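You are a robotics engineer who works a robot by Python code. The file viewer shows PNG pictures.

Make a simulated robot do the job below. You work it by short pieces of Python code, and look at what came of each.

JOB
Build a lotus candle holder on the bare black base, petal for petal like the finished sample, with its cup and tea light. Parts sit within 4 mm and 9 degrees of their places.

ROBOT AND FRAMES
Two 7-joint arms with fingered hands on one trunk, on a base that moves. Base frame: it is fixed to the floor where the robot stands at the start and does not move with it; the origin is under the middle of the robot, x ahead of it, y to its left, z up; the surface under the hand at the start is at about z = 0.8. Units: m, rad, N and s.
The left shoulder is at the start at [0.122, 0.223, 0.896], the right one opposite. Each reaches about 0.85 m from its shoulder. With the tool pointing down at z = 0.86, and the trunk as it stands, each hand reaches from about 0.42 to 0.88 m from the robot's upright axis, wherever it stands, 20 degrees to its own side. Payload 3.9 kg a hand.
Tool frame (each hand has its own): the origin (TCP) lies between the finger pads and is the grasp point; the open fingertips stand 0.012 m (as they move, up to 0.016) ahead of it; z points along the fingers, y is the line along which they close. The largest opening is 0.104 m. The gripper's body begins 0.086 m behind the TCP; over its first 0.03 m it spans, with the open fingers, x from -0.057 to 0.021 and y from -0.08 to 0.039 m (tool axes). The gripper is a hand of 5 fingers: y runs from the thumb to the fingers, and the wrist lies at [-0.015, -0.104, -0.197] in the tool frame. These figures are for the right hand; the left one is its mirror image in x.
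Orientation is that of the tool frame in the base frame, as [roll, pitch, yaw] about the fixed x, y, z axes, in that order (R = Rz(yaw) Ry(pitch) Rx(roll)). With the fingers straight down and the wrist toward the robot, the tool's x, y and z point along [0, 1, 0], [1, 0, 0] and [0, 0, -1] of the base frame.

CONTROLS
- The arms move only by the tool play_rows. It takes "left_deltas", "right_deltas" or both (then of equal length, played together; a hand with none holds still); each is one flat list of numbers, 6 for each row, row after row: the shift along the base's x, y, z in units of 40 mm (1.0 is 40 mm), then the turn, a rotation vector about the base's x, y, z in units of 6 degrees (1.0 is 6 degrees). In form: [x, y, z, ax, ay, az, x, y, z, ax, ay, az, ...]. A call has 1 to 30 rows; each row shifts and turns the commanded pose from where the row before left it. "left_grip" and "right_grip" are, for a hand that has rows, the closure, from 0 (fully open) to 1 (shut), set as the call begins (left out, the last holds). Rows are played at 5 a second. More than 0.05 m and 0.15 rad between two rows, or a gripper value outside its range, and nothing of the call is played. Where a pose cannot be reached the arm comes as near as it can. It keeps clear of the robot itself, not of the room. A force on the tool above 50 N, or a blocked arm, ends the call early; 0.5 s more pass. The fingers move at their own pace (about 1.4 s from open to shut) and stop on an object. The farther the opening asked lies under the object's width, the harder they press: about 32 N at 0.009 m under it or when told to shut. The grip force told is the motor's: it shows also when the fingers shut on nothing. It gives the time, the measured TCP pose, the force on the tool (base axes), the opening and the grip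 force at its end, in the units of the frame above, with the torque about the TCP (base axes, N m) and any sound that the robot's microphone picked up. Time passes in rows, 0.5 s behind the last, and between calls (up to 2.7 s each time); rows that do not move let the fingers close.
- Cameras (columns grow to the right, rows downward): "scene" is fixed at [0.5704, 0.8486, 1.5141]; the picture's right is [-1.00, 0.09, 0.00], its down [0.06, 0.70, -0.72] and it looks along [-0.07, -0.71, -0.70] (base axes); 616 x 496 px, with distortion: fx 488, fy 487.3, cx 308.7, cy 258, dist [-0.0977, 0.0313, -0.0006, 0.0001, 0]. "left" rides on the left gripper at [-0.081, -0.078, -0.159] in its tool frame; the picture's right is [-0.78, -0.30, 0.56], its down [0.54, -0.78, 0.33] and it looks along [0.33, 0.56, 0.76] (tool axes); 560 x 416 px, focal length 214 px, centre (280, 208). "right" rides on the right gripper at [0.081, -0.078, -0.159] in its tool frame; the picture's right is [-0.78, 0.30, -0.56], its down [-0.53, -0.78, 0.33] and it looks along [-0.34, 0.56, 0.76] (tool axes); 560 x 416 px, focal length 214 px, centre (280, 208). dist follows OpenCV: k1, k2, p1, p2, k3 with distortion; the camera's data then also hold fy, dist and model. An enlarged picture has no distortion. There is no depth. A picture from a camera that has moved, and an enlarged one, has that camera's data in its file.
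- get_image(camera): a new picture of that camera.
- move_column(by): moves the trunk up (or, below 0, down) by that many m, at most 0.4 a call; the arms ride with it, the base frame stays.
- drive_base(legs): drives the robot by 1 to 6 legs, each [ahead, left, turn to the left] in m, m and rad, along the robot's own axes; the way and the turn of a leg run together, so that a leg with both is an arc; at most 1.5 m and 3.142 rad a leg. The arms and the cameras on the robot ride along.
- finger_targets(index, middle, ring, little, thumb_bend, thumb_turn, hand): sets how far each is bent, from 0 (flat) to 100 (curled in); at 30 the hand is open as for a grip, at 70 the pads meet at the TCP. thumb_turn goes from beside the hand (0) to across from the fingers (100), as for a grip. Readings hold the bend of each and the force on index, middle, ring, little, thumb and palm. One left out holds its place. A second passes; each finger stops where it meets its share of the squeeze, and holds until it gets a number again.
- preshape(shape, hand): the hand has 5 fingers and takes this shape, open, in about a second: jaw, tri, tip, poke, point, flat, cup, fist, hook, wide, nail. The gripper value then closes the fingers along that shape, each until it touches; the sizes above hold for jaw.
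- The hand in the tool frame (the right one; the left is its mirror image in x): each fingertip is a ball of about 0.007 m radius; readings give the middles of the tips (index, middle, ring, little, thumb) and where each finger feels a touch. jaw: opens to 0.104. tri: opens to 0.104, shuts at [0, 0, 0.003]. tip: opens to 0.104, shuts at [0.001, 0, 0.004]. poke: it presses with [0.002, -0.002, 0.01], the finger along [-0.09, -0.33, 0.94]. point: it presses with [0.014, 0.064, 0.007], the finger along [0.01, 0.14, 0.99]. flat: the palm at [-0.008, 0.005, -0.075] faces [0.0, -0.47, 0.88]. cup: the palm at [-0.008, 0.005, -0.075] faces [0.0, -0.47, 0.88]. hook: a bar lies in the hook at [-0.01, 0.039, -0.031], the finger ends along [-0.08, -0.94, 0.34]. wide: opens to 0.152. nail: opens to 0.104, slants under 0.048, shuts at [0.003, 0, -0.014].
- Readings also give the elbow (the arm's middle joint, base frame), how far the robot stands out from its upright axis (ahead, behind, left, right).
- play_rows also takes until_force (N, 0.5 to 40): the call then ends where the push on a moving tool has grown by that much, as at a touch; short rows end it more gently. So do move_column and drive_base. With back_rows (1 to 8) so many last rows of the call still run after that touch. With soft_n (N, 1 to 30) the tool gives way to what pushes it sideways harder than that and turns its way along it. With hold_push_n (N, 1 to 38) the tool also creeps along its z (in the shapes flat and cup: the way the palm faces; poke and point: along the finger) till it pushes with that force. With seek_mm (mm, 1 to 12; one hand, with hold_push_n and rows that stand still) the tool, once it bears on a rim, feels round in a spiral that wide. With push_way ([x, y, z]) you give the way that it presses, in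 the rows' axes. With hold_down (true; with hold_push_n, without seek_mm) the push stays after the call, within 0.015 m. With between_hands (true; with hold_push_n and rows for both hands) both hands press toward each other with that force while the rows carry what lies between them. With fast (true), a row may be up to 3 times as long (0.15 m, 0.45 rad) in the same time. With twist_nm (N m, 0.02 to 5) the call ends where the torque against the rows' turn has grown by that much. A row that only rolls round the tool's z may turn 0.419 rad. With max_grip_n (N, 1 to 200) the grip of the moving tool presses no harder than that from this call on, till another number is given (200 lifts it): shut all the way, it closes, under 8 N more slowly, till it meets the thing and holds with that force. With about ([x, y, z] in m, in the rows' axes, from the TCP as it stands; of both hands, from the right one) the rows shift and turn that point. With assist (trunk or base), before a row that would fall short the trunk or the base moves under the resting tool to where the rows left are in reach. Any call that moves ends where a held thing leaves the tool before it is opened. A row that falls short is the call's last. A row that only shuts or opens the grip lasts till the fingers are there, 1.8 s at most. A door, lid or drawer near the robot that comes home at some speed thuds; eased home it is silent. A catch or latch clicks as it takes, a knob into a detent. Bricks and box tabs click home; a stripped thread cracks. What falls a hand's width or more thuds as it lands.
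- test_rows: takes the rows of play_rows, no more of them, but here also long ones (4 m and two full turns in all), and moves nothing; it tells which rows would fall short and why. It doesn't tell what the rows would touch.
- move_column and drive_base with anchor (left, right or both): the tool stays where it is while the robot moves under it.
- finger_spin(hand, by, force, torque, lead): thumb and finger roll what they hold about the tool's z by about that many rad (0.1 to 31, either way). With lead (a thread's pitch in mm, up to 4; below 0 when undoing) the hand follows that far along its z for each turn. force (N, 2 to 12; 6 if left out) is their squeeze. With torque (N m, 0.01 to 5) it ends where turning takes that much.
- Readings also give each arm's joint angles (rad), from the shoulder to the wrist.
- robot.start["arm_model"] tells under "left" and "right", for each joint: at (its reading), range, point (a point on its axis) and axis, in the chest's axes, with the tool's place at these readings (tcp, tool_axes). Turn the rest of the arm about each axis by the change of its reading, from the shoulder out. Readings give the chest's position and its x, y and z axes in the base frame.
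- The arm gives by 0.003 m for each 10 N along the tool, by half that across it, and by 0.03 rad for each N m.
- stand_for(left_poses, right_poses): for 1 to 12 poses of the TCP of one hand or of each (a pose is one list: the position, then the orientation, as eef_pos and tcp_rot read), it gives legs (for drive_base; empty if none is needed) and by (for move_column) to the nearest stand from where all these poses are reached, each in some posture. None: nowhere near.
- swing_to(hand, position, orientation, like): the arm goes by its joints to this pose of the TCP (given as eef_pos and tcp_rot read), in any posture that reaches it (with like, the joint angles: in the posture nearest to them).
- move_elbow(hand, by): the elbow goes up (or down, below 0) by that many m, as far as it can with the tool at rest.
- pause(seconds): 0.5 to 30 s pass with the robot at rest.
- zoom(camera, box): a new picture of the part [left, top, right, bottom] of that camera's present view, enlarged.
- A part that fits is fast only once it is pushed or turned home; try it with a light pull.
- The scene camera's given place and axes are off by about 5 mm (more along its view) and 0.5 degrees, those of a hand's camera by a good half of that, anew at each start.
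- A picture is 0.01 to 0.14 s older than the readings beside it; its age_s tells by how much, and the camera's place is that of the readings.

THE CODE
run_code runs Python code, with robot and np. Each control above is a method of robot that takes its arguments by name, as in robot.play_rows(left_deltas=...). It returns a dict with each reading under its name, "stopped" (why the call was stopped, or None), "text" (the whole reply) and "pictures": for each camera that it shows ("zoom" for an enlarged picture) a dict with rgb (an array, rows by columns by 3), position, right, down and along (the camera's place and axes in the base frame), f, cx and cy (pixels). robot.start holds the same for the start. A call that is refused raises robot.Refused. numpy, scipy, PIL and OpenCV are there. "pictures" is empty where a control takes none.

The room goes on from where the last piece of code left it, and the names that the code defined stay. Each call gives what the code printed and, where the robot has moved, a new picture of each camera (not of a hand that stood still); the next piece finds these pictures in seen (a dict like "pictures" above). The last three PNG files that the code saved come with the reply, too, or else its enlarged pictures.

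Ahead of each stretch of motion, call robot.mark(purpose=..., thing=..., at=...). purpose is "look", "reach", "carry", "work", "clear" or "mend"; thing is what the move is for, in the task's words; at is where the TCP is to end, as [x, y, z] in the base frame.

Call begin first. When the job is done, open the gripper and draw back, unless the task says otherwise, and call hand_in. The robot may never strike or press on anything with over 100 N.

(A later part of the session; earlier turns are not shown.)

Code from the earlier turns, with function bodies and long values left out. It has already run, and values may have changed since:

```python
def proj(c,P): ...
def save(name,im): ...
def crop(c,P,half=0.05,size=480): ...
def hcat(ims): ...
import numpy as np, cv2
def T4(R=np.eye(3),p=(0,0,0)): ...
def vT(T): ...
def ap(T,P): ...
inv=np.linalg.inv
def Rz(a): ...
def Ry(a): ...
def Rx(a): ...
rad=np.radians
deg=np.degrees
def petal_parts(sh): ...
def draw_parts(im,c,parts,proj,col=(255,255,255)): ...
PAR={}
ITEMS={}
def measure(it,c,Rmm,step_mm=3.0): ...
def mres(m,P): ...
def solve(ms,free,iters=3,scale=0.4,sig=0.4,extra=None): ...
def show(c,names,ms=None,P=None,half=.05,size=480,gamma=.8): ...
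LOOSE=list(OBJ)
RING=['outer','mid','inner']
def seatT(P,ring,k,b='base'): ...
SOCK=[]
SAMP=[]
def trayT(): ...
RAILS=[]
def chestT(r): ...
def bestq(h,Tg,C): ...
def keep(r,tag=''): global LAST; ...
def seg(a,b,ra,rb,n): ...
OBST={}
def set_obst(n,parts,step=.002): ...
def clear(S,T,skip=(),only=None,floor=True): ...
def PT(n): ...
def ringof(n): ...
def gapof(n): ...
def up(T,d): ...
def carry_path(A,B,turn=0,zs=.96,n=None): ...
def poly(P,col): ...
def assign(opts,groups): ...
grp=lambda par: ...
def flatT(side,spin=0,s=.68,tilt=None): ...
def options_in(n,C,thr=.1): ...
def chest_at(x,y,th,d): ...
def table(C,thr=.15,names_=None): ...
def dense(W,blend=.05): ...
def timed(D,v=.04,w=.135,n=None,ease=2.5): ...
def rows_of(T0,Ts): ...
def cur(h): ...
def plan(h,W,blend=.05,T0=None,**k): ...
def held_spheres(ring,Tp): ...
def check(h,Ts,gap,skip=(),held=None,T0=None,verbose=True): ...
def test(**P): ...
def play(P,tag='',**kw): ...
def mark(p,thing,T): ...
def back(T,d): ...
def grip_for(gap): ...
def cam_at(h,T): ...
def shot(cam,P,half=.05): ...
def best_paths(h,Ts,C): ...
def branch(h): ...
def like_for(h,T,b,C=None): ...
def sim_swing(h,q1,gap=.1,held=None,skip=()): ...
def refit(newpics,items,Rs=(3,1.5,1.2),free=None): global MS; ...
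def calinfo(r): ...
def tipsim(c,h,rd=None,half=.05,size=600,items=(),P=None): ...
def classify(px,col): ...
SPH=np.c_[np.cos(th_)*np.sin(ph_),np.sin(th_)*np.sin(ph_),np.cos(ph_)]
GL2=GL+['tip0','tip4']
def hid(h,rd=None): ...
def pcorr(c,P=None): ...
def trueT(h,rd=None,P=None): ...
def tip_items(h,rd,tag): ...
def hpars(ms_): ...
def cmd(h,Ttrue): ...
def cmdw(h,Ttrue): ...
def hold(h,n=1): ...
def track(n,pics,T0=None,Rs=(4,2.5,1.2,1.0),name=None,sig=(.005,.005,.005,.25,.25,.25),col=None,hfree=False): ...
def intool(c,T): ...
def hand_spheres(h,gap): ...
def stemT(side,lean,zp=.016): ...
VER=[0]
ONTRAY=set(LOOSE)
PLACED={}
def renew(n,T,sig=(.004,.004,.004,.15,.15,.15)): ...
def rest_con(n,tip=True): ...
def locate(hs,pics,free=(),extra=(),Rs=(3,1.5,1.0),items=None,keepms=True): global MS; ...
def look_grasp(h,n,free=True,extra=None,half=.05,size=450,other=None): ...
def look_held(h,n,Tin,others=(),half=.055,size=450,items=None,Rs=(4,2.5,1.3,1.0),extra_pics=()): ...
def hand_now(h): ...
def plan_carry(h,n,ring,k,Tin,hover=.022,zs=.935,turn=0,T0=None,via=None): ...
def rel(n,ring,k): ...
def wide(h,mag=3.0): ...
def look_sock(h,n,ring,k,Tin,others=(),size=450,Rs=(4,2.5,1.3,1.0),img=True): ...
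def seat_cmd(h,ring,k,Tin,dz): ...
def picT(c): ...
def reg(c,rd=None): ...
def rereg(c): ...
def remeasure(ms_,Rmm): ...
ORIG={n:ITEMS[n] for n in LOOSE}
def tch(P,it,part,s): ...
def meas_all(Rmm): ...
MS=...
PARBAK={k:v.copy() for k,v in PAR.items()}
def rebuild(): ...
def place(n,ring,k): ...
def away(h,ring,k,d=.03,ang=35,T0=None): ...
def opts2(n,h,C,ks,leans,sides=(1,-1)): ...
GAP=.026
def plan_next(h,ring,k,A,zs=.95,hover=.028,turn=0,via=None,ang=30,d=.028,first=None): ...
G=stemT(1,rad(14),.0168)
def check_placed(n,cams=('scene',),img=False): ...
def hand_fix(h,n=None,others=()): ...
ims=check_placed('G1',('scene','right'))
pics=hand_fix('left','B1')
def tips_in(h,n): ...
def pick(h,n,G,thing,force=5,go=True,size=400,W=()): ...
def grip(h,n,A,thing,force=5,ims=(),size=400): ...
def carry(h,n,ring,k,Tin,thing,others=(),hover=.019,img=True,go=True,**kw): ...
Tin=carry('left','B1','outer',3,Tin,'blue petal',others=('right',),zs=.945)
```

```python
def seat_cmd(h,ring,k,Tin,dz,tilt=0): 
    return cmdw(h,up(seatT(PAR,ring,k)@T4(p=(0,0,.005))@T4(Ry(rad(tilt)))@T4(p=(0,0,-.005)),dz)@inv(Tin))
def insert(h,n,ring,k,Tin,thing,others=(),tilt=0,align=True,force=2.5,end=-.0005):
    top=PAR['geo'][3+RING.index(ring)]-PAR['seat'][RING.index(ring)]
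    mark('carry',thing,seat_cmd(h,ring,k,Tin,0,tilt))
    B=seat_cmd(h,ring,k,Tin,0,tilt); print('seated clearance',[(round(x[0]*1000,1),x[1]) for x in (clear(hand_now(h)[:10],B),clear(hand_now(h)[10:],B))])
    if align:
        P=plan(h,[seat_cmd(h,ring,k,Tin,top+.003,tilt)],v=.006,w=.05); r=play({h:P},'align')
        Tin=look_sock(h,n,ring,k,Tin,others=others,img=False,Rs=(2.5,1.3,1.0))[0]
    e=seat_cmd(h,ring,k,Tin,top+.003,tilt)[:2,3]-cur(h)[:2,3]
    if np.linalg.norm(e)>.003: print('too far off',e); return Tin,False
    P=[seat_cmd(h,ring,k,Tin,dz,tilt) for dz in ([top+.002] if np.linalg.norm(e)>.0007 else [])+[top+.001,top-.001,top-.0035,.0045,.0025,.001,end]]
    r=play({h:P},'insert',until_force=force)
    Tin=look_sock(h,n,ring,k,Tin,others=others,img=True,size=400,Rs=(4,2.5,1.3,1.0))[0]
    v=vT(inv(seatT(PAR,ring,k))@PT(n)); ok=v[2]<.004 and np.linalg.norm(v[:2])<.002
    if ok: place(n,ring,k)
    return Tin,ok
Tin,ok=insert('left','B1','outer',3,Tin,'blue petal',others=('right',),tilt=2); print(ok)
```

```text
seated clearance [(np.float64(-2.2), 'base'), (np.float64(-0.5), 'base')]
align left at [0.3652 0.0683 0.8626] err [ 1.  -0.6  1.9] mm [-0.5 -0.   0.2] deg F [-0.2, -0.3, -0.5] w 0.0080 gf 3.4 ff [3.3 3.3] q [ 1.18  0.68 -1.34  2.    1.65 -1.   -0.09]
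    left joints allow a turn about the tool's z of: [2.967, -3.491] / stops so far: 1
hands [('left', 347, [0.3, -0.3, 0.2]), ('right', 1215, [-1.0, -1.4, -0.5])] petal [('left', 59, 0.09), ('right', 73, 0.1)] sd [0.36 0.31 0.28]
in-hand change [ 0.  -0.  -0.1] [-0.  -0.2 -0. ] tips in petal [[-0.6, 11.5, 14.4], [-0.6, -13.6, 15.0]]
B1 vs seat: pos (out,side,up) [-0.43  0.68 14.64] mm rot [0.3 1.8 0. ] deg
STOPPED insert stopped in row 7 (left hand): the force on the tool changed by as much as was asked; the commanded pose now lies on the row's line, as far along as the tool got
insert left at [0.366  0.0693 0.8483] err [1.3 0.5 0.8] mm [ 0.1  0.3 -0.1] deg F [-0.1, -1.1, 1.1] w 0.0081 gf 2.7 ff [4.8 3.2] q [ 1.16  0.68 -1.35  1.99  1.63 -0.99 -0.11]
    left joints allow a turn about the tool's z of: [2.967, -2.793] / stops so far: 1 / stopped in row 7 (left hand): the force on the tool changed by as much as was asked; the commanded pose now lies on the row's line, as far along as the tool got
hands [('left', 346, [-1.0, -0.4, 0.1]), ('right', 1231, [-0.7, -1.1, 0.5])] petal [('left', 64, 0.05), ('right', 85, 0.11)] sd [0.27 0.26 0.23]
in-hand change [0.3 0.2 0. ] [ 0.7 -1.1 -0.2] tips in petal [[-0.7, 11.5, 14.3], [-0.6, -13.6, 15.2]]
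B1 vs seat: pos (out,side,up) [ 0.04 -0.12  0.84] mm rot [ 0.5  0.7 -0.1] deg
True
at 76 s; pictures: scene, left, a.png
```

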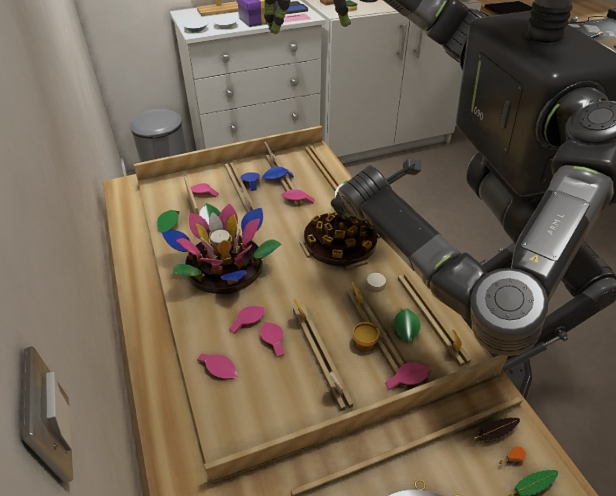

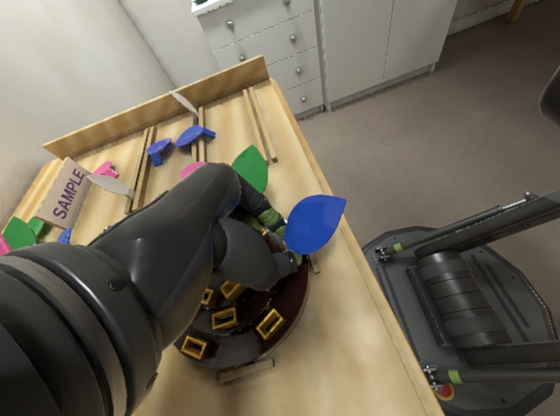

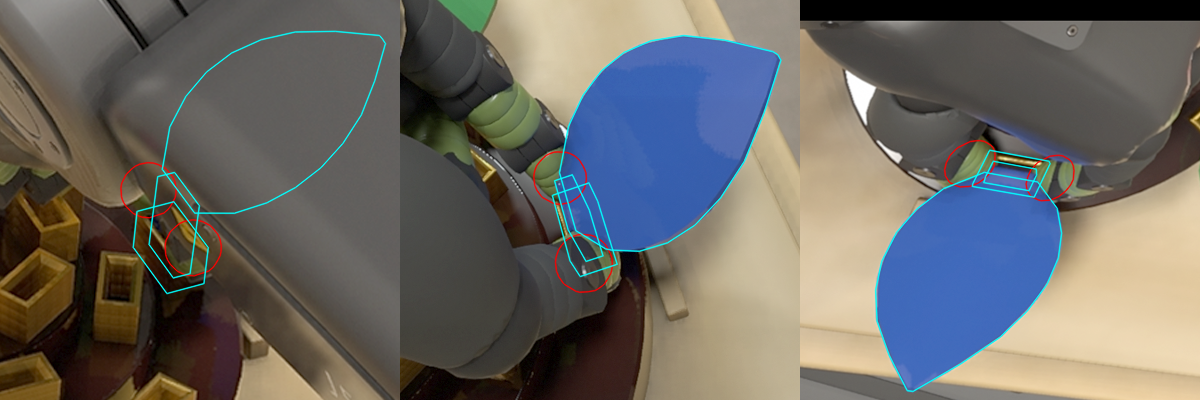

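```python
def turned(th):
    x,y,t=LAST['robot x, y, heading']; return T4(p=(x,y,0))@T4(Rz(rad(th)-t))@T4(p=(-x,-y,0))@chestT(LAST)
def opts2(n,h,C,ks,leans,sides=(1,-1),gap=.022,thr=.12):
    ring=ringof(n)
    for side in sides:
        cfg='A' if (side==1)==(h=='right') else 'B'
        for lean in leans[cfg]:
            G=stemT(side,rad(lean),.0158); A=PT(n)@G
            if bestq(h,A,C)[1]<thr: continue
            S=hand_spheres(h,gap); c=min([clear(S,up(A,d),skip=(n,),floor=False) for d in (0,.01,.025)])
            s='%s %s%+d %s L%d clr %.1f %s:'%(n,h[0],side,cfg,lean,c[0]*1000,c[1][:5])
            for k in ks:
                B=seatT(PAR,ring,k)@stemT(side,rad(lean+6),.0158)
                P,dy=carry_path(A,B); bp=best_paths(h,P,C)
                if abs(dy)>2.2: bp+=[(m,b+10,q,e) for m,b,q,e in best_paths(h,carry_path(A,B,-np.sign(dy))[0],C)]
                bp=[x for x in bp if x[0]>=thr]
                if bp: s+=' k%d(%d) '%(k,deg(dy))+','.join('b%d:%d'%(b,m*100) for m,b,q,e in bp)
            print(s)
for th in (7,20):
    C=turned(th); print('heading',th)
    for n in ('P1','P2','P3','P4','P5','P6'):
        for h in ('left','right'): opts2(n,h,C,range(6),{'A':(35,),'B':(25,)})
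```

```text
heading 7
P1 l+1 B L25 clr -9.5 sampl: k0(-172) b12:16 k1(-112) b3:22 k2(-52) b3:56 k3(7) b3:44 k4(67) b3:20 k5(127) b2:22
P1 l-1 A L35 clr -13.0 sampl: k0(-176) b2:16 k1(-116) b2:21 k3(3) b2:14
P2 l+1 B L25 clr -7.9 sampl: k0(121) b2:16 k1(-178) b3:22,b12:20 k2(-118) b3:42 k3(-58) b2:33,b3:33 k4(1) b3:20 k5(61) b2:28
P2 r+1 A L35 clr -2.2 Y1: k0(121) b3:17 k1(-178) b13:17 k4(1) b2:17,b3:17 k5(61) b3:17
P3 l-1 A L35 clr 40.0 P1: k0(-100) b3:21,b2:16 k1(-40) b2:21,b3:21 k4(139) b13:57 k5(-160) b3:40
P4 l+1 B L25 clr -5.3 walls: k0(-147) b2:16,b3:16 k1(-87) b2:13,b3:13 k2(-27) b2:43,b3:43 k3(32) b3:28 k4(92) b3:15 k5(152) b12:24
P4 l-1 A L35 clr -3.7 walls: k0(-152) b2:16 k1(-92) b2:21 k3(27) b2:19 k4(87) b2:19 k5(147) b2:20
P5 l-1 A L35 clr 0.6 rails: k0(58) b3:21 k1(118) b3:21 k3(-121) b2:24 k4(-61) b2:26,b3:26 k5(-1) b2:26,b3:26
P5 r+1 A L35 clr 1.8 rails: k0(62) b3:52,b2:48 k1(122) b2:48,b3:45 k2(-177) b12:13 k4(-57) b3:20 k5(2) b3:24
P5 r-1 B L25 clr 0.4 rails: k0(58) b2:19 k1(118) b3:19,b2:13 k2(178) b3:14,b12:16 k3(-121) b2:17 k4(-61) b2:15 k5(-1) b2:13
heading 20
P1 l+1 B L25 clr -9.5 sampl: k2(-52) b3:50,b2:22 k3(7) b3:64 k4(67) b3:36,b2:16 k5(127) b2:18
P1 r+1 A L35 clr -10.1 sampl: k0(-172) b13:13 k3(7) b2:12,b3:12 k4(67) b2:13,b3:13
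P1 r-1 B L25 clr -14.3 sampl: k2(-56) b3:41,b2:16 k3(3) b2:60,b3:52 k4(63) b2:26,b3:22
P2 l+1 B L25 clr -7.9 sampl: k2(-118) b3:50 k3(-58) b3:52,b2:16 k4(1) b3:36,b2:16 k5(61) b2:18
P2 r+1 A L35 clr -2.2 Y1: k0(121) b3:36 k1(-178) b13:50 k2(-118) b2:12,b3:12 k3(-58) b2:23,b3:23 k4(1) b2:30,b3:30
P3 l-1 A L35 clr 40.0 P1: k0(-100) b3:36,b2:17 k1(-40) b2:12,b3:12 k4(139) b13:52 k5(-160) b3:59
P4 l+1 B L25 clr -5.3 walls: k2(-27) b2:51,b3:50 k3(32) b3:47,b2:27 k4(92) b3:32 k5(152) b12:17
P4 l-1 A L35 clr -3.7 walls: k0(-152) b2:17 k1(-92) b2:12 k4(87) b2:23 k5(147) b2:21
P4 r-1 B L25 clr -3.4 walls: k0(-152) b2:14 k2(-32) b3:18 k3(27) b3:18 k4(87) b3:18 k5(147) b12:14
P5 r+1 A L35 clr 1.8 rails: k0(62) b2:32,b3:32 k1(122) b3:51,b2:42 k2(-177) b12:25
P5 r-1 B L25 clr 0.4 rails: k0(58) b2:22 k2(178) b12:16 k3(-121) b2:19 k4(-61) b2:22 k5(-1) b2:22
P6 r+1 A L35 clr -8.4 sign: k0(78) b2:36,b3:36 k1(138) b2:56,b3:51 k2(-161) b3:16,b12:25 k3(-101) b3:13
at 76 s; pictures: none, as the robot has not moved
```

```python
for n in ('P1','P2','P4','P6','P5','B2','B3','G3'):
    for h,side in (('left',1),('left',-1),('right',1),('right',-1)):
        if (n in('P6','P5','B2','B3','G3') and h=='left') or (n=='P4' and h=='right'): continue
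        s='%s %s%+d %s'%(n,h[0],side,'A' if (side==1)==(h=='right') else 'B')
        for lean in ((28,34,40,46,52,63) if n[0]=='P' else (20,25,30,40)):
            A=PT(n)@stemT(side,rad(lean),.0158); S=hand_spheres(h,.020); c=min([clear(S,up(A,d),skip=(n,),floor=False) for d in (0,.01,.025)])
            s+=' | %d: %5.1f %s'%(lean,c[0]*1000,c[1][:4])
        print(s)
set_obst('ring',sum([[ap(seatT(PAR,'outer',k)@T4(Ry(rad(4))),p) for p in petal_parts(PAR['sh_outer'])] for k in range(6)],[]))
for h in ('right','left'):
    s='mid A' if h=='right' else 'mid B'
    for lean in (28,34,40,46,52,58):
        T=up(seatT(PAR,'mid',0),.002)@stemT(1,rad(lean),.015); S=hand_spheres(h,.014)
        s+=' | %d: base %.1f ring %.1f'%(lean,clear(S[10:],T,only=('base',))[0]*1000,clear(S,T,only=('ring',))[0]*1000)
    print(s)
OBST.pop('ring')
c=shot('scene',ap(cur('left'),[-.06,-.08,-.16]),.07); k=crop(pcorr(c),ap(cur('left'),[-.06,-.08,-.16]),.07,420); im=(255*(k['rgb']/255.)**.7).astype(np.uint8)
draw_parts(im,k,[ap(trueT('left'),np.array([-.081,-.078,-.159])+.025*SPH)],proj,(255,0,0)); save('a.png',im)
```

```text
P1 l+1 B | 28:  -8.4 samp | 34:  -9.9 samp | 40:  -6.4 samp | 46:   0.5 samp | 52:   7.6 samp | 63:  18.9 samp
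P1 l-1 A | 28: -22.0 samp | 34: -13.2 samp | 40: -10.9 samp | 46:  -4.2 samp | 52:   2.8 samp | 63:  14.4 samp
P1 r+1 A | 28:  -8.4 samp | 34:  -9.9 samp | 40:  -8.0 samp | 46:  -9.1 samp | 52:  -4.3 samp | 63:  -0.7 samp
P1 r-1 B | 28: -13.5 samp | 34: -13.2 samp | 40: -10.9 samp | 46:  -4.2 samp | 52:   2.8 samp | 63:  14.8 samp
P2 l+1 B | 28:  -5.1 Y1 | 34:  -2.9 Y1 | 40:   2.5 Y1 | 46:   8.9 Y1 | 52:  14.6 Y1 | 63:  23.7 Y1
P2 l-1 A | 28:  -2.6 samp | 34:   4.2 Y1 | 40:   3.4 Y1 | 46:   6.2 Y1 | 52:  10.6 Y1 | 63:  14.8 Y1
P2 r+1 A | 28:  -5.1 Y1 | 34:  -2.9 Y1 | 40:   2.5 Y1 | 46:   8.9 Y1 | 52:  14.6 Y1 | 63:  23.7 Y1
P2 r-1 B | 28: -12.0 samp | 34:  -3.5 samp | 40:   8.8 Y1 | 46:  14.3 Y1 | 52:  19.3 Y1 | 63:  27.2 Y1
P4 l+1 B | 28:  -4.1 wall | 34:  -3.0 wall | 40:  -1.9 wall | 46:  -1.4 wall | 52:  -1.4 wall | 63:  -1.4 wall
P4 l-1 A | 28:  -3.9 wall | 34:  -3.8 wall | 40:  -3.7 wall | 46:  -3.7 wall | 52:  -3.7 wall | 63:  -3.3 wall
P6 r+1 A | 28:  -9.0 sign | 34:  -7.8 sign | 40:  -9.0 sign | 46:  -7.0 sign | 52:  -4.0 sign | 63:   1.5 sign
P6 r-1 B | 28:  -9.1 sign | 34:  -4.9 sign | 40:  -0.7 sign | 46:   3.2 sign | 52:   7.0 sign | 63:  13.5 sign
P5 r+1 A | 28:   1.2 rail | 34:   1.5 rail | 40:   1.5 rail | 46:   1.5 rail | 52:   1.5 rail | 63:   1.5 rail
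P5 r-1 B | 28:   0.2 rail | 34:   0.4 rail | 40:   0.4 rail | 46:   0.3 rail | 52:   0.3 rail | 63:   0.2 rail
B2 r+1 A | 20:  -1.7 rail | 25:  -1.7 rail | 30:  -1.7 rail | 40:  -1.7 rail
B2 r-1 B | 20:  -2.7 rail | 25:  -2.8 rail | 30:  -2.8 rail | 40:  -2.8 rail
B3 r+1 A | 20:  -3.9 rail | 25:  -3.9 rail | 30:  -3.9 rail | 40:  -3.9 rail
B3 r-1 B | 20:  -4.9 rail | 25:  -4.9 rail | 30:  -4.9 rail | 40:  -4.9 rail
G3 r+1 A | 20:  19.6 sign | 25:  17.7 sign | 30:  15.9 sign | 40:  12.1 sign
G3 r-1 B | 20:  11.5 samp | 25:  15.1 sign | 30:  13.2 sign | 40:   9.5 sign
mid A | 28: base 6.2 ring 11.5 | 34: base 4.6 ring 11.5 | 40: base 3.0 ring 11.5 | 46: base 1.3 ring 11.5 | 52: base -0.4 ring 8.1 | 58: base -2.2 ring 9.7
mid B | 28: base 6.2 ring 11.5 | 34: base 1.4 ring 11.5 | 40: base -4.8 ring 11.5 | 46: base -6.9 ring 11.5 | 52: base -7.8 ring 11.5 | 58: base -8.3 ring -2.3
at 76 s; pictures: a.png
```

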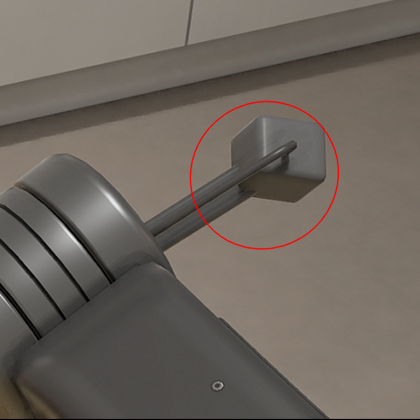

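```python
_hs=hand_spheres
def hand_spheres(h,gap):
    S=seg((-.01,-.085,-.165),(-.081,-.078,-.159),.012,.010,6)
    if h=='right': S[:,0]*=-1
    return np.vstack([_hs(h,gap),S])
def plan_view(center,half,size=500,names_=None,tips=()):
    TTi=inv(trayT()); c=ap(TTi,center); s=size/(2*half); im=np.full((size,size,3),235,np.uint8)
    uv=lambda P:np.c_[size/2-(ap(TTi,P)[:,1]-c[1])*s,size/2-(ap(TTi,P)[:,0]-c[0])*s]
    cols=dict(pink=(230,80,160),blue=(40,80,220),green=(20,150,60),yellow=(220,180,0),white=(150,150,150))
    for n in RAILS+['wall0','wall1','sign','cup','tea','d_samp','d_base']+SAMP+list(ONTRAY)+list(PLACED):
        for p in ITEMS[n]['fn'](PAR):
            cv2.polylines(im,[cv2.convexHull((uv(p)*16).astype(np.int32))],True,cols.get(ITEMS[n]['col'],(90,60,20)),1,cv2.LINE_AA,4)
        if n in ONTRAY: cv2.putText(im,n,tuple(uv(ap(PT(n),[[.02,0,.04]]))[0].astype(int)),0,.45,(0,0,0),1)
    for P,r in tips: cv2.circle(im,tuple((uv(np.array([P]))[0]*16).astype(int)),int(r*s*16),(255,0,0),1,cv2.LINE_AA,4)
    return im
def tipc(n,gap=.018,zp=.0158): return [(ap(PT(n),[0,sg*(gap/2+.007),zp]),.007) for sg in (1,-1)]
for n in ('B2','B3','P5','P4','P6'): print(n,ap(inv(trayT()),[t[0] for t in tipc(n,.014)]).round(4).tolist())
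save('a.png',hcat([plan_view([.60,-.12,.81],.16,640,tips=tipc('B2')+tipc('B3')+tipc('P5')+tipc('P6')),plan_view([.52,.33,.81],.24,640,tips=tipc('P1')+tipc('P2')+tipc('P4')+tipc('G2'))]))
```

```text
B2 [[0.0248, -0.2521, 0.0132], [0.0204, -0.2798, 0.0132]]
B3 [[0.1329, -0.2534, 0.0124], [0.1051, -0.2506, 0.0124]]
P5 [[0.0214, -0.1418, 0.0109], [0.007, -0.1658, 0.0109]]
P4 [[0.0594, 0.338, 0.0109], [0.0594, 0.366, 0.0111]]
P6 [[0.2279, -0.2542, 0.0093], [0.2078, -0.2736, 0.0093]]
at 76 s; pictures: a.png
```

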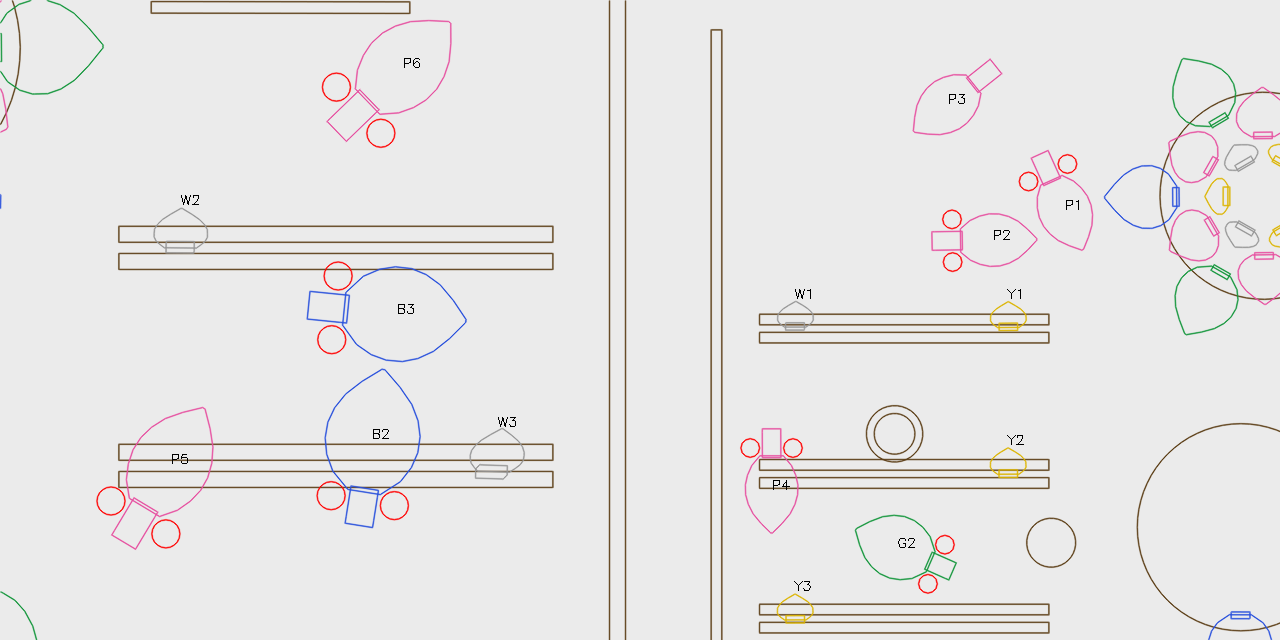

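```python
CH=chestT(LAST)
for lean in (18,22):
    G=stemT(1,rad(lean),.0158); A=PT('G2')@G
    S=hand_spheres('left',.024); print(lean,[clear(S,up(A,d),skip=('G2',),floor=False) for d in (0,.02)])
    P_,dy=carry_path(A,seatT(PAR,'outer',2)@stemT(1,rad(23),.015))
    for m,b,q,el in best_paths('left',P_,CH): print(m,b,q[0].round(2),q[-1].round(2))
G=stemT(1,rad(21),.0158); A=PT('G2')@G
P=plan_next('left','outer',3,A,zs=.94); print(test(left=P+[A]))
save('a.png',np.zeros((8,8,3),np.uint8))
```

```text
18 [(np.float64(0.0052895448864517), 'rails'), (np.float64(0.018906928033308845), 'rails')]
0.37 2 [ 1.69  0.89 -2.06  1.7  -0.89  1.59  0.19] [ 1.69  0.31 -2.    1.47 -0.72  1.43  1.72]
0.19 3 [ 1.29  0.95 -1.5   1.7   2.06 -1.82 -2.8 ] [ 1.63  0.33 -1.91  1.47  2.35 -1.47 -1.37]
22 [(np.float64(0.005289571959302049), 'rails'), (np.float64(0.018906900812411746), 'rails')]
0.38 2 [ 1.71  0.88 -2.07  1.72 -0.92  1.59  0.26] [ 1.69  0.31 -2.    1.47 -0.72  1.43  1.72]
0.24 3 [ 1.42  0.93 -1.66  1.72  2.07 -1.76 -2.77] [ 1.63  0.33 -1.91  1.47  2.35 -1.47 -1.37]
yaw turn -118
left rows 20 hand clear 7.3 B1 @0.5 | margin 0.22
every row is in reach
left fingertips at the last pose, as now bent (base frame): [[0.326, 0.302, 0.82], [0.345, 0.317, 0.875], [0.347, 0.305, 0.89], [0.347, 0.297, 0.901], [0.351, 0.298, 0.821]]
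at 76 s; pictures: scene, a.png
```

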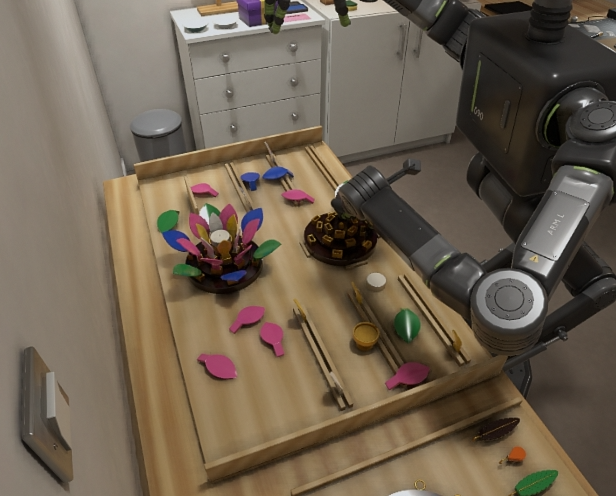

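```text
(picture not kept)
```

```python
mark('reach','green petal',P[-1]); r=play({'left':P},'release+reach',left_grip=grip_for(GAP))
ims=check_placed('B1',('scene','right'))
pics=hand_fix('left','G2')
save('a.png',hcat(ims+[tipsim(c,'left',half=.05,items=['G2'],size=400,P=ap(PT('G2'),[0,0,.03])) for c in pics if c is not None]))
```

```text
release+reach left at [0.3384 0.303  0.8541] err [0.1 2.6 0.2] mm [-0.7  0.1  0.1] deg F [-0.4, 0.2, -0.4] w 0.0277 gf 0.1 ff [0.  0.1] q [ 1.25  0.96 -1.35  1.76  2.05 -1.91 -2.68]
    left joints allow a turn about the tool's z of: [0.524, -2.793] / stops so far: 1
seated [('scene', 77, 0.05), ('right', 82, 0.08)] B1 vs seat: pos (out,side,up) [-0.55  0.07  0.62] mm rot [ 3.6  4.  -0.1] deg
hand left res 0.18 n 367 off [ 1.5 -0.7 -0.1] sd [0.05 0.06 0.08] [('G2', 'l', 64, 0.15), ('left_4', 's', 6, 0.34)]
at 82 s; pictures: scene, left, a.png
```

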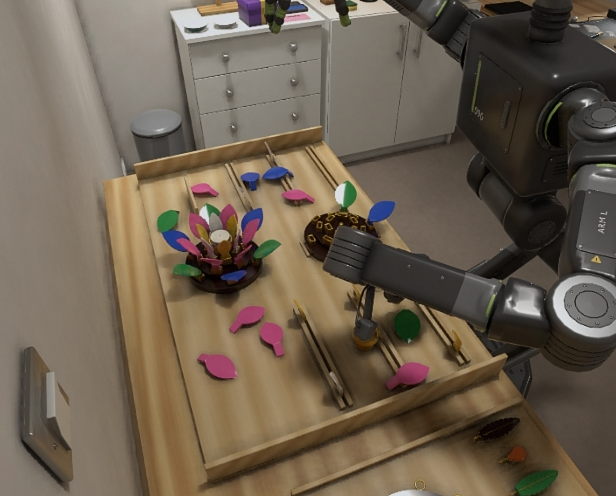

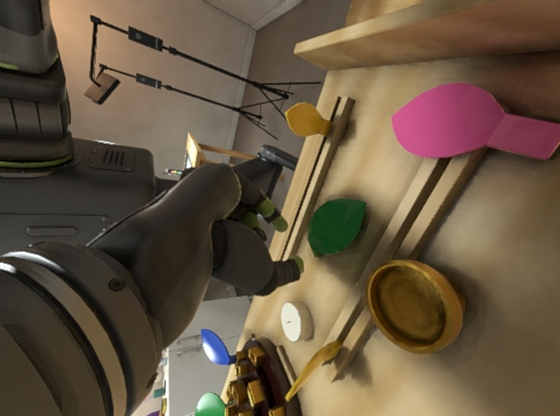

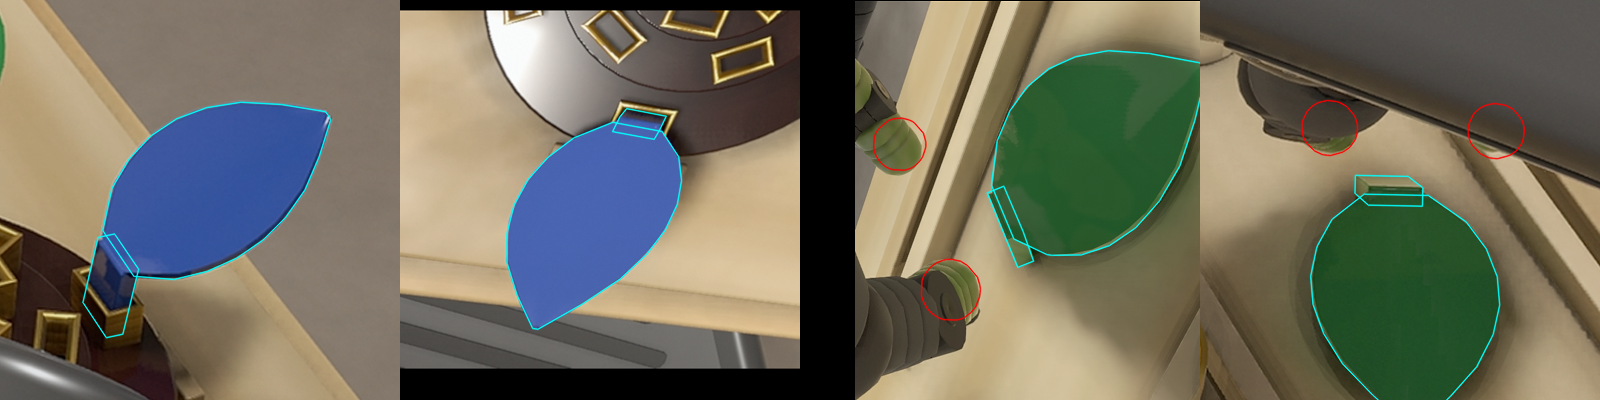

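```python
def global_update(newpics,Rs=(2,1.2)):
    global MS,PARBAK
    PARBAK={k:v.copy() for k,v in PAR.items()}
    its=[ORIG[n] for n in ONTRAY if ITEMS[n] is ORIG[n]]+[ITEMS[n] for n in SAMP+SOCK]
    for Rmm in Rs:
        new=[m for m in (measure(it,c,Rmm) for it in its for c in newpics) if m and len(m['I'])>=6]
        allm=MS+new; r=solve(allm,LOOSE+GL2+SAMP+hpars(allm),2,scale=Rmm/4)
    MS=allm; rr=np.concatenate([mres(m,PAR) for m in new]); print('global %.3f new %.3f (%d)'%(r[0],np.median(abs(rr)),len(rr))); calinfo(r); rebuild()
global_update([wide('left',4.0)])
G=stemT(1,rad(21),.0158)
Tin=pick('left','G2',G,'green petal')
```

```text
global 0.102 new 0.142 (243)
scene [-2.58  1.12  2.01] [0.015 0.449 0.557] [0.72 0.51 0.9 ]
left [-0.84  2.62 -0.55] [-0.015 -0.252  0.149] [0.4  0.35 0.48]
right [ 0.91  6.1  -3.04] [ 0.348 -0.238  0.167] [0.4  0.39 0.51]
base [0.4258 0.0863 0.8095 0.2679] [0.0004 0.0003 0.0006 0.001 ]
tray [0.8095] [0.0006]
left rows 5 hand clear 3.7 rails @5.0 | margin 0.21
descend left at [0.3369 0.2991 0.8227] err [-1.2 -2.2 -1.9] mm [ 0.2 -0.2 -0.4] deg F [0.2, -0.2, 0.3] w 0.0277 gf 0.0 ff [0.1 0. ] q [ 1.19  0.93 -1.36  1.74  1.98 -1.87 -2.71]
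    left joints allow a turn about the tool's z of: [0.349, -2.618] / stops so far: 1
hand left res 0.16 n 350 off [-0.8  0.2 -0.8] sd [0.04 0.06 0.07] [('G2', 'l', 62, 0.15), ('left_0', 's', 17, 0.51), ('left_4', 's', 7, 0.63)]
tips [[0.9, 22.7, 14.0], [0.7, -19.3, 13.2]]
left to go 2.2 mm
grip left at [0.3382 0.3001 0.8238] err [ 0.5  0.3 -0.8] mm [ 0.2 -0.   0.2] deg F [0.4, 0.4, 0.2] w 0.0122 gf 5.0 ff [4.6 4.6] q [ 1.2   0.94 -1.36  1.74  1.98 -1.87 -2.71]
    left joints allow a turn about the tool's z of: [0.349, -2.618] / stops so far: 1
[[-0.0007, 0.0082, 0.0027], None, None, None, [-0.0014, -0.0056, 0.003]]
hand left res 0.15 n 245 off [-0.2  0.9 -1.5] sd [0.05 0.07 0.08] []
petal moved [0.7 1.2 0.5] [-2.9 -0.8 -3.1] tips [[-0.2, 11.8, 16.7], [-0.0, -12.6, 14.4]] [('left', 44, 0.1), ('scene', 47, 0.16)]
at 86 s; pictures: scene, left, a.png
```

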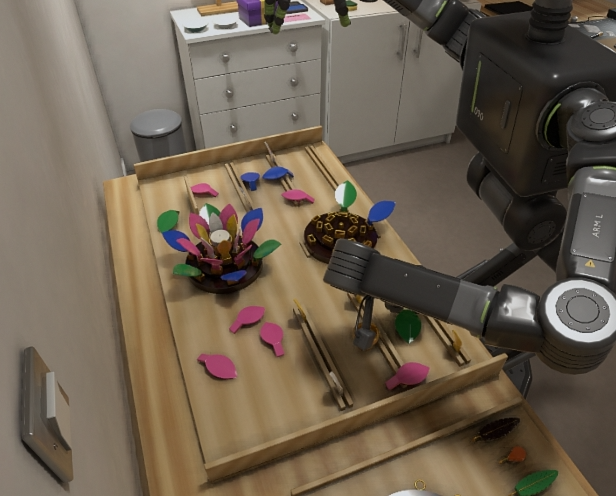

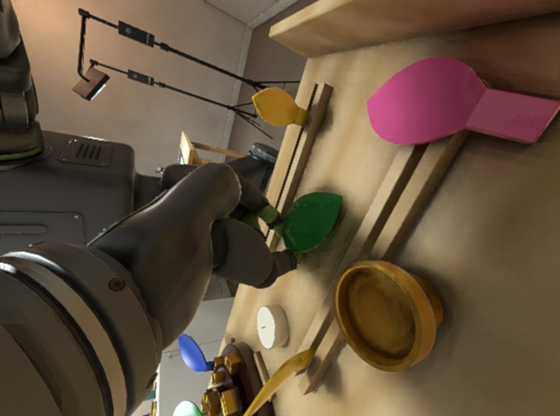

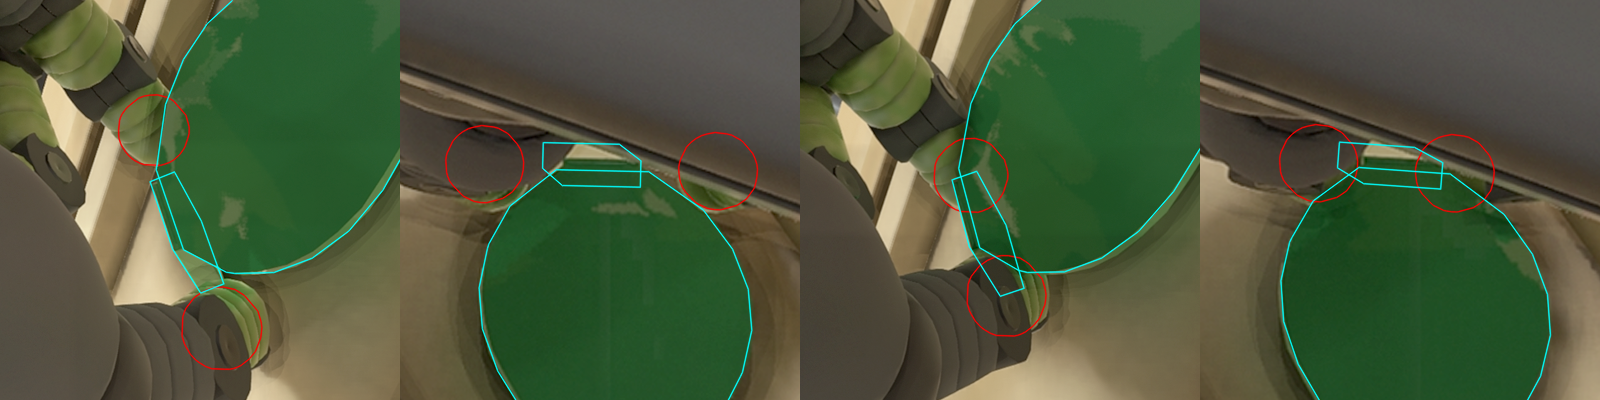

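```python
hand_fix('right')
for n in ('G1','B1'): check_placed(n,('scene','right'))
Tin=carry('left','G2','outer',2,Tin,'green petal',others=('right',),zs=.91)
```

```text
hand right res 0.18 n 1446 off [-1.5 -0.8 -1. ] sd [0.1  0.15 0.09] []
seated [('scene', 52, 0.08), ('right', 84, 0.06)] G1 vs seat: pos (out,side,up) [-0.56 -0.16  0.35] mm rot [0.8 4.3 0.1] deg
seated [('scene', 79, 0.05), ('right', 83, 0.08)] B1 vs seat: pos (out,side,up) [-0.33  0.44  0.24] mm rot [3.3 4.  0. ] deg
lean at socket 20.2 yaw turn 58 seated clearance [(np.float64(-2.1), 'base'), (np.float64(0.4), 'base')]
left rows 14 hand clear 9.4 tray @0.5 | held clear 7.1 base @14.0 | margin 0.22
carry left at [0.3807 0.1305 0.8668] err [-0.8 -0.9  2.1] mm [-0.1  0.2 -0.2] deg F [1.0, 1.0, 0.0] w 0.0123 gf 5.2 ff [4.4 4.5] q [ 1.42  0.42 -1.54  1.52  2.17 -1.62 -1.22]
    left joints allow a turn about the tool's z of: [1.92, -4.363] / stops so far: 1
[[-0.0014, 0.0076, 0.0026], None, None, None, [-0.001, -0.0063, 0.003]]
hands [('left', 120, [0.2, 0.8, -0.6]), ('right', 1102, [-1.7, 1.1, -0.1])] petal [('left', 44, 0.08), ('right', 93, 0.07)] sd [0.16 0.23 0.2 ]
in-hand change [-1.   0.3 -0. ] [1.1 4.1 3.2] tips in petal [[0.2, 11.8, 16.5], [1.0, -12.8, 15.7]]
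G2 vs seat: pos (out,side,up) [-2.52  2.52 20.37] mm rot [1.4 4.  2.9] deg
at 89 s; pictures: scene, left, a.png
```

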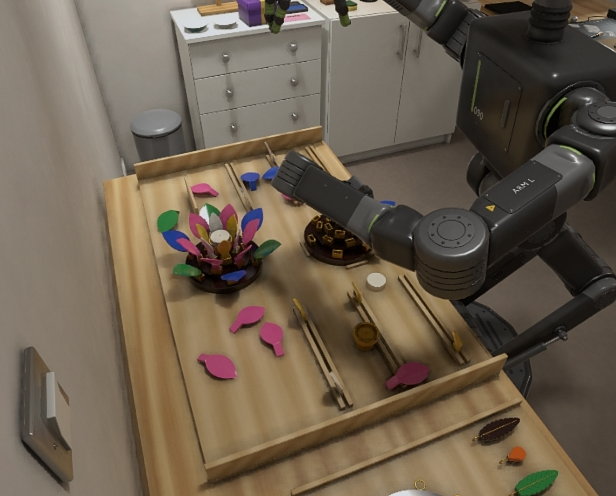

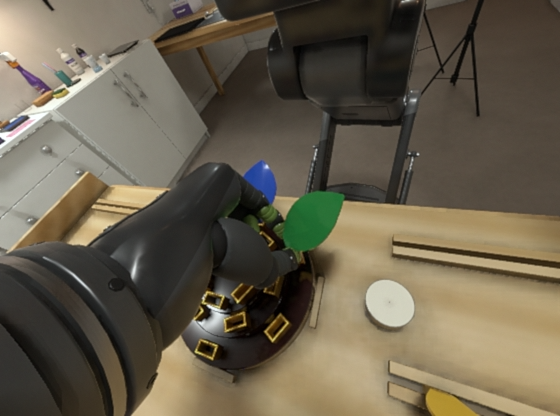

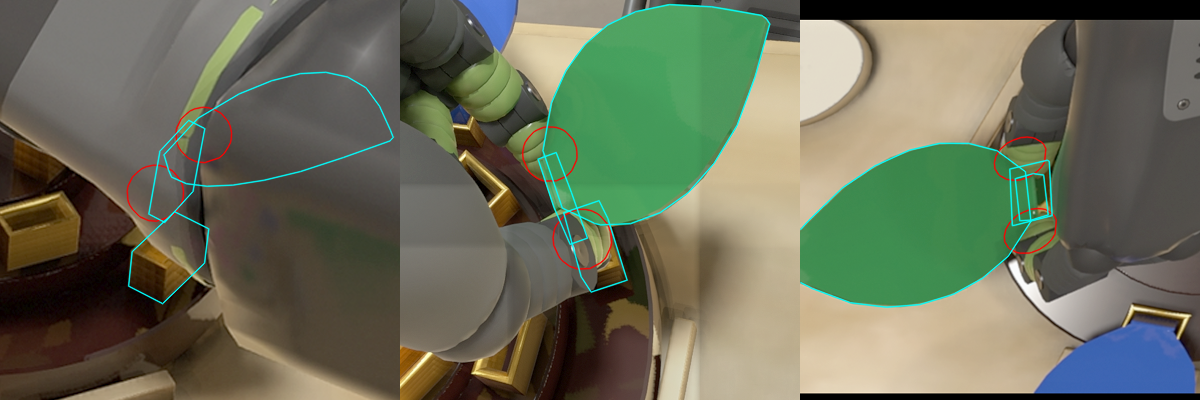

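```python
Tin,ok=insert('left','G2','outer',2,Tin,'green petal',others=('right',),tilt=2); print(ok)
```

```text
seated clearance [(np.float64(-2.0), 'base'), (np.float64(-0.4), 'base')]
align left at [0.3811 0.1329 0.8605] err [ 0.2 -0.2  0.4] mm [ 0.  -0.4  0.5] deg F [0.3, 0.2, -0.6] w 0.0123 gf 5.2 ff [4.5 4.4] q [ 1.42  0.39 -1.57  1.49  2.14 -1.65 -1.23]
    left joints allow a turn about the tool's z of: [1.745, -4.363] / stops so far: 1
hands [('left', 121, [-0.3, 0.8, 0.0]), ('right', 1126, [-1.7, 1.0, -0.2])] petal [('left', 49, 0.08), ('right', 89, 0.08)] sd [0.25 0.23 0.23]
in-hand change [-0.4  0.3 -0.2] [ 0.5  0.4 -1.2] tips in petal [[0.3, 11.7, 16.7], [1.5, -12.9, 16.0]]
G2 vs seat: pos (out,side,up) [-0.26  0.24 13.47] mm rot [ 0.3  2.8 -0.7] deg
STOPPED insert stopped in row 7 (left hand): the force on the tool changed by as much as was asked; the commanded pose now lies on the row's line, as far along as the tool got
insert left at [0.3819 0.1333 0.8476] err [0.6 0.4 1.1] mm [-0.1  0.3 -0.2] deg F [0.0, -0.8, 1.7] w 0.0106 gf 4.7 ff [5.3 4.8] q [ 1.42  0.38 -1.6   1.47  2.14 -1.64 -1.24]
    left joints allow a turn about the tool's z of: [1.745, -4.363] / stops so far: 1 / stopped in row 7 (left hand): the force on the tool changed by as much as was asked; the commanded pose now lies on the row's line, as far along as the tool got
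hands [('left', 121, [-0.7, 1.0, 0.1]), ('right', 1142, [-1.7, 1.1, -0.2])] petal [('left', 60, 0.08), ('right', 91, 0.08)] sd [0.18 0.23 0.2 ]
in-hand change [-0.5  0.3 -0. ] [1.9 2.6 0.6] tips in petal [[0.1, 11.9, 16.3], [1.1, -12.7, 16.6]]
G2 vs seat: pos (out,side,up) [-0.33 -0.07  0.7 ] mm rot [2.  4.3 0.2] deg
True
at 92 s; pictures: scene, left, a.png
```

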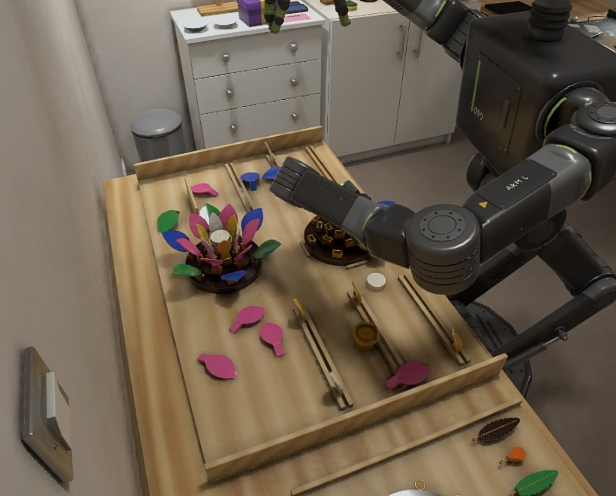

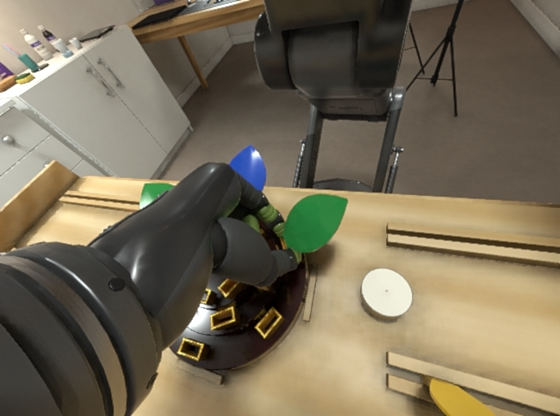

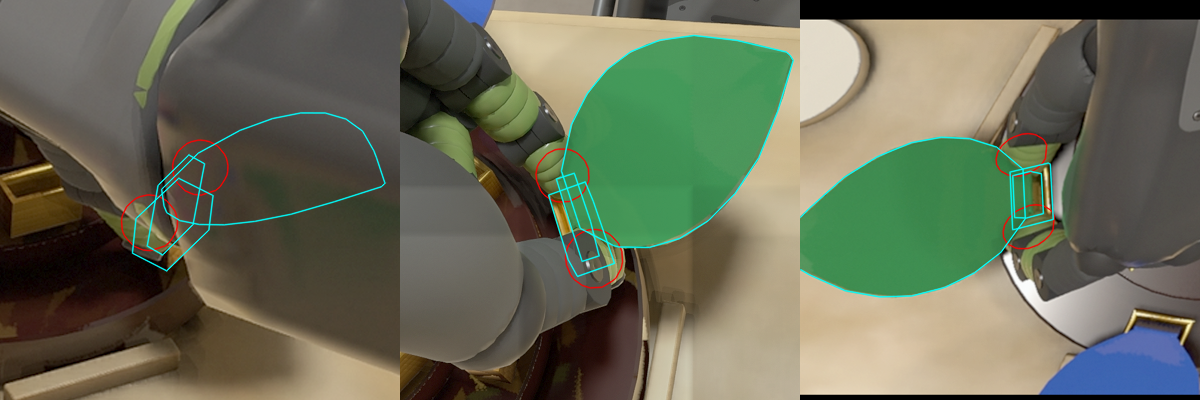

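```python
def stemT2(side,lean,zp=.0158,ax=0,az=0,dx=0,dy=0):
    "tips' line turned by ax about the stem's normal and az about the stem's axis"
    return T4(Rx(ax)@Rz(az),(dx,dy,zp))@T4(p=(0,0,-zp))@stemT(side,lean,zp)
def best_roll(n,h,side,lean,gap=.021,axm=14,azm=5):
    S=hand_spheres(h,gap); best=None
    for ax in np.linspace(-axm,axm,7):
        for az in (-azm,0,azm):
            A=PT(n)@stemT2(side,rad(lean),.0155,rad(ax),rad(az))
            c=min([clear(S,up(A,d),skip=(n,),floor=False) for d in (0,.012,.025)]); fl=(ap(A,S[:10,:3])[:,2]-S[:10,3]).min()-PAR['tray'][0]
            sc=min(c[0],.005,fl+.003)-abs(ax)*2e-5-abs(az)*1e-4
            if best is None or sc>best[0]: best=(sc,round(ax),az,c[0]*1000,c[1],fl*1000)
    return best[1:]
for n,h,side,leans in [('P4','left',1,(26,32)),('P2','left',1,(26,32)),('P1','left',1,(26,32)),('P1','right',-1,(26,32)),('P1','left',-1,(40,48)),('P2','right',1,(34,42)),('P6','right',1,(40,48))]:
    for lean in leans: print(n,h,side,lean,'ax %d az %d clear %.1f %s floor %.1f'%best_roll(n,h,side,lean))
save('a.png',np.zeros((8,8,3),np.uint8))
```

```text
P4 left 1 26 ax -14 az 0 clear 3.3 rails floor 1.6
P4 left 1 32 ax -14 az 0 clear 3.3 rails floor 1.5
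P2 left 1 26 ax -9 az -5 clear 1.1 sample floor -0.5
P2 left 1 32 ax -9 az 0 clear 6.1 Y1 floor 1.0
P1 left 1 26 ax 14 az 0 clear 0.6 sample floor -0.8
P1 left 1 32 ax 14 az 0 clear 1.2 sample floor -0.8
P1 right -1 26 ax 14 az 5 clear -0.9 sample floor -1.0
P1 right -1 32 ax 14 az 5 clear -1.9 sample floor -1.0
P1 left -1 40 ax 14 az 5 clear -1.7 sample floor -1.0
P1 left -1 48 ax -9 az 5 clear 3.1 sample floor 1.0
P2 right 1 34 ax -9 az 0 clear 6.2 Y1 floor 1.0
P2 right 1 42 ax -5 az 0 clear 6.7 Y1 floor 1.6
P6 right 1 40 ax 14 az 5 clear 0.0 sign floor -2.0
P6 right 1 48 ax 14 az 0 clear 1.4 sign floor -0.7
at 92 s; pictures: a.png
```

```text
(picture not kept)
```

```python
for th in (14,17,20):
    C=turned(th); print('heading',th)
    opts2('G3','right',C,(0,),{'A':(28,),'B':(21,)},sides=(-1,))
    for n in ('B2','B3'): opts2(n,'right',C,(1,5),{'A':(26,),'B':(21,)},sides=(1,))
    opts2('P5','right',C,(0,1,5),{'A':(34,),'B':(21,)},sides=(1,)); opts2('P6','right',C,(0,1),{'A':(40,),'B':(21,)},sides=(1,))
    opts2('P3','left',C,(0,4,5),{'A':(34,),'B':(21,)},sides=(-1,))
    for n in ('P4','P2','P1'): opts2(n,'left',C,(2,3,4),{'A':(34,),'B':(28,)},sides=(1,))
save('a.png',np.zeros((8,8,3),np.uint8))
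```

```text
heading 14
B2 r+1 A L26 clr -1.7 rails: k1(70) b2:69,b3:59 k5(-49) b3:13
B3 r+1 A L26 clr -4.2 rails: k1(157) b3:56,b12:17 k5(37) b2:22,b3:22
P5 r+1 A L34 clr 1.7 rails: k0(62) b2:42,b3:42 k1(122) b3:52,b2:45 k5(2) b3:15
P6 r+1 A L40 clr -9.0 sign: k0(78) b2:41,b3:41 k1(138) b2:52,b3:42
P3 l-1 A L34 clr 40.0 P1: k0(-100) b3:28,b2:17 k4(139) b13:55 k5(-160) b3:51
P4 l+1 B L28 clr -5.0 walls: k2(-28) b2:56,b3:51 k3(31) b3:43,b2:16 k4(91) b3:23
P2 l+1 B L28 clr -5.3 Y1: k2(-118) b3:51 k3(-58) b3:44,b2:19 k4(1) b3:27
P1 l+1 B L28 clr -8.4 sampl: k2(-51) b3:51,b2:20 k3(8) b3:56 k4(68) b3:27
heading 17
G3 r-1 B L21 clr 14.2 sampl: k0(-56) b2:30
B2 r+1 A L26 clr -1.7 rails: k1(70) b2:64,b3:60
B3 r+1 A L26 clr -4.2 rails: k1(157) b3:52,b12:18 k5(37) b2:18,b3:18
P5 r+1 A L34 clr 1.7 rails: k0(62) b2:38,b3:38 k1(122) b3:51,b2:43 k5(2) b3:12
P6 r+1 A L40 clr -9.0 sign: k0(78) b2:37,b3:37 k1(138) b2:65,b3:44
P3 l-1 A L34 clr 40.0 P1: k0(-100) b3:32,b2:16 k4(139) b13:56 k5(-160) b3:55
P4 l+1 B L28 clr -5.0 walls: k2(-28) b2:55,b3:48 k3(31) b3:47,b2:27 k4(91) b3:27
P2 l+1 B L28 clr -5.3 Y1: k2(-118) b3:48 k3(-58) b3:49,b2:15 k4(1) b3:31
P1 l+1 B L28 clr -8.4 sampl: k2(-51) b3:48,b2:23 k3(8) b3:61 k4(68) b3:31
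heading 20
G3 r-1 B L21 clr 14.2 sampl: k0(-56) b2:31
B2 r+1 A L26 clr -1.7 rails: k1(70) b2:60,b3:60
B3 r+1 A L26 clr -4.2 rails: k1(157) b3:48,b12:20 k5(37) b2:14,b3:14
P5 r+1 A L34 clr 1.7 rails: k0(62) b2:33,b3:33 k1(122) b3:52,b2:42
P6 r+1 A L40 clr -9.0 sign: k0(78) b2:33,b3:33 k1(138) b2:70,b3:45
P3 l-1 A L34 clr 40.0 P1: k0(-100) b3:36,b2:16 k4(139) b13:53 k5(-160) b3:60
P4 l+1 B L28 clr -5.0 walls: k2(-28) b2:48,b3:45 k3(31) b3:51,b2:30 k4(91) b3:31
P2 l+1 B L28 clr -5.3 Y1: k2(-118) b3:45 k3(-58) b3:53 k4(1) b3:34
P1 l+1 B L28 clr -8.4 sampl: k2(-51) b3:45,b2:28 k3(8) b3:66 k4(68) b3:34
at 92 s; pictures: a.png
```

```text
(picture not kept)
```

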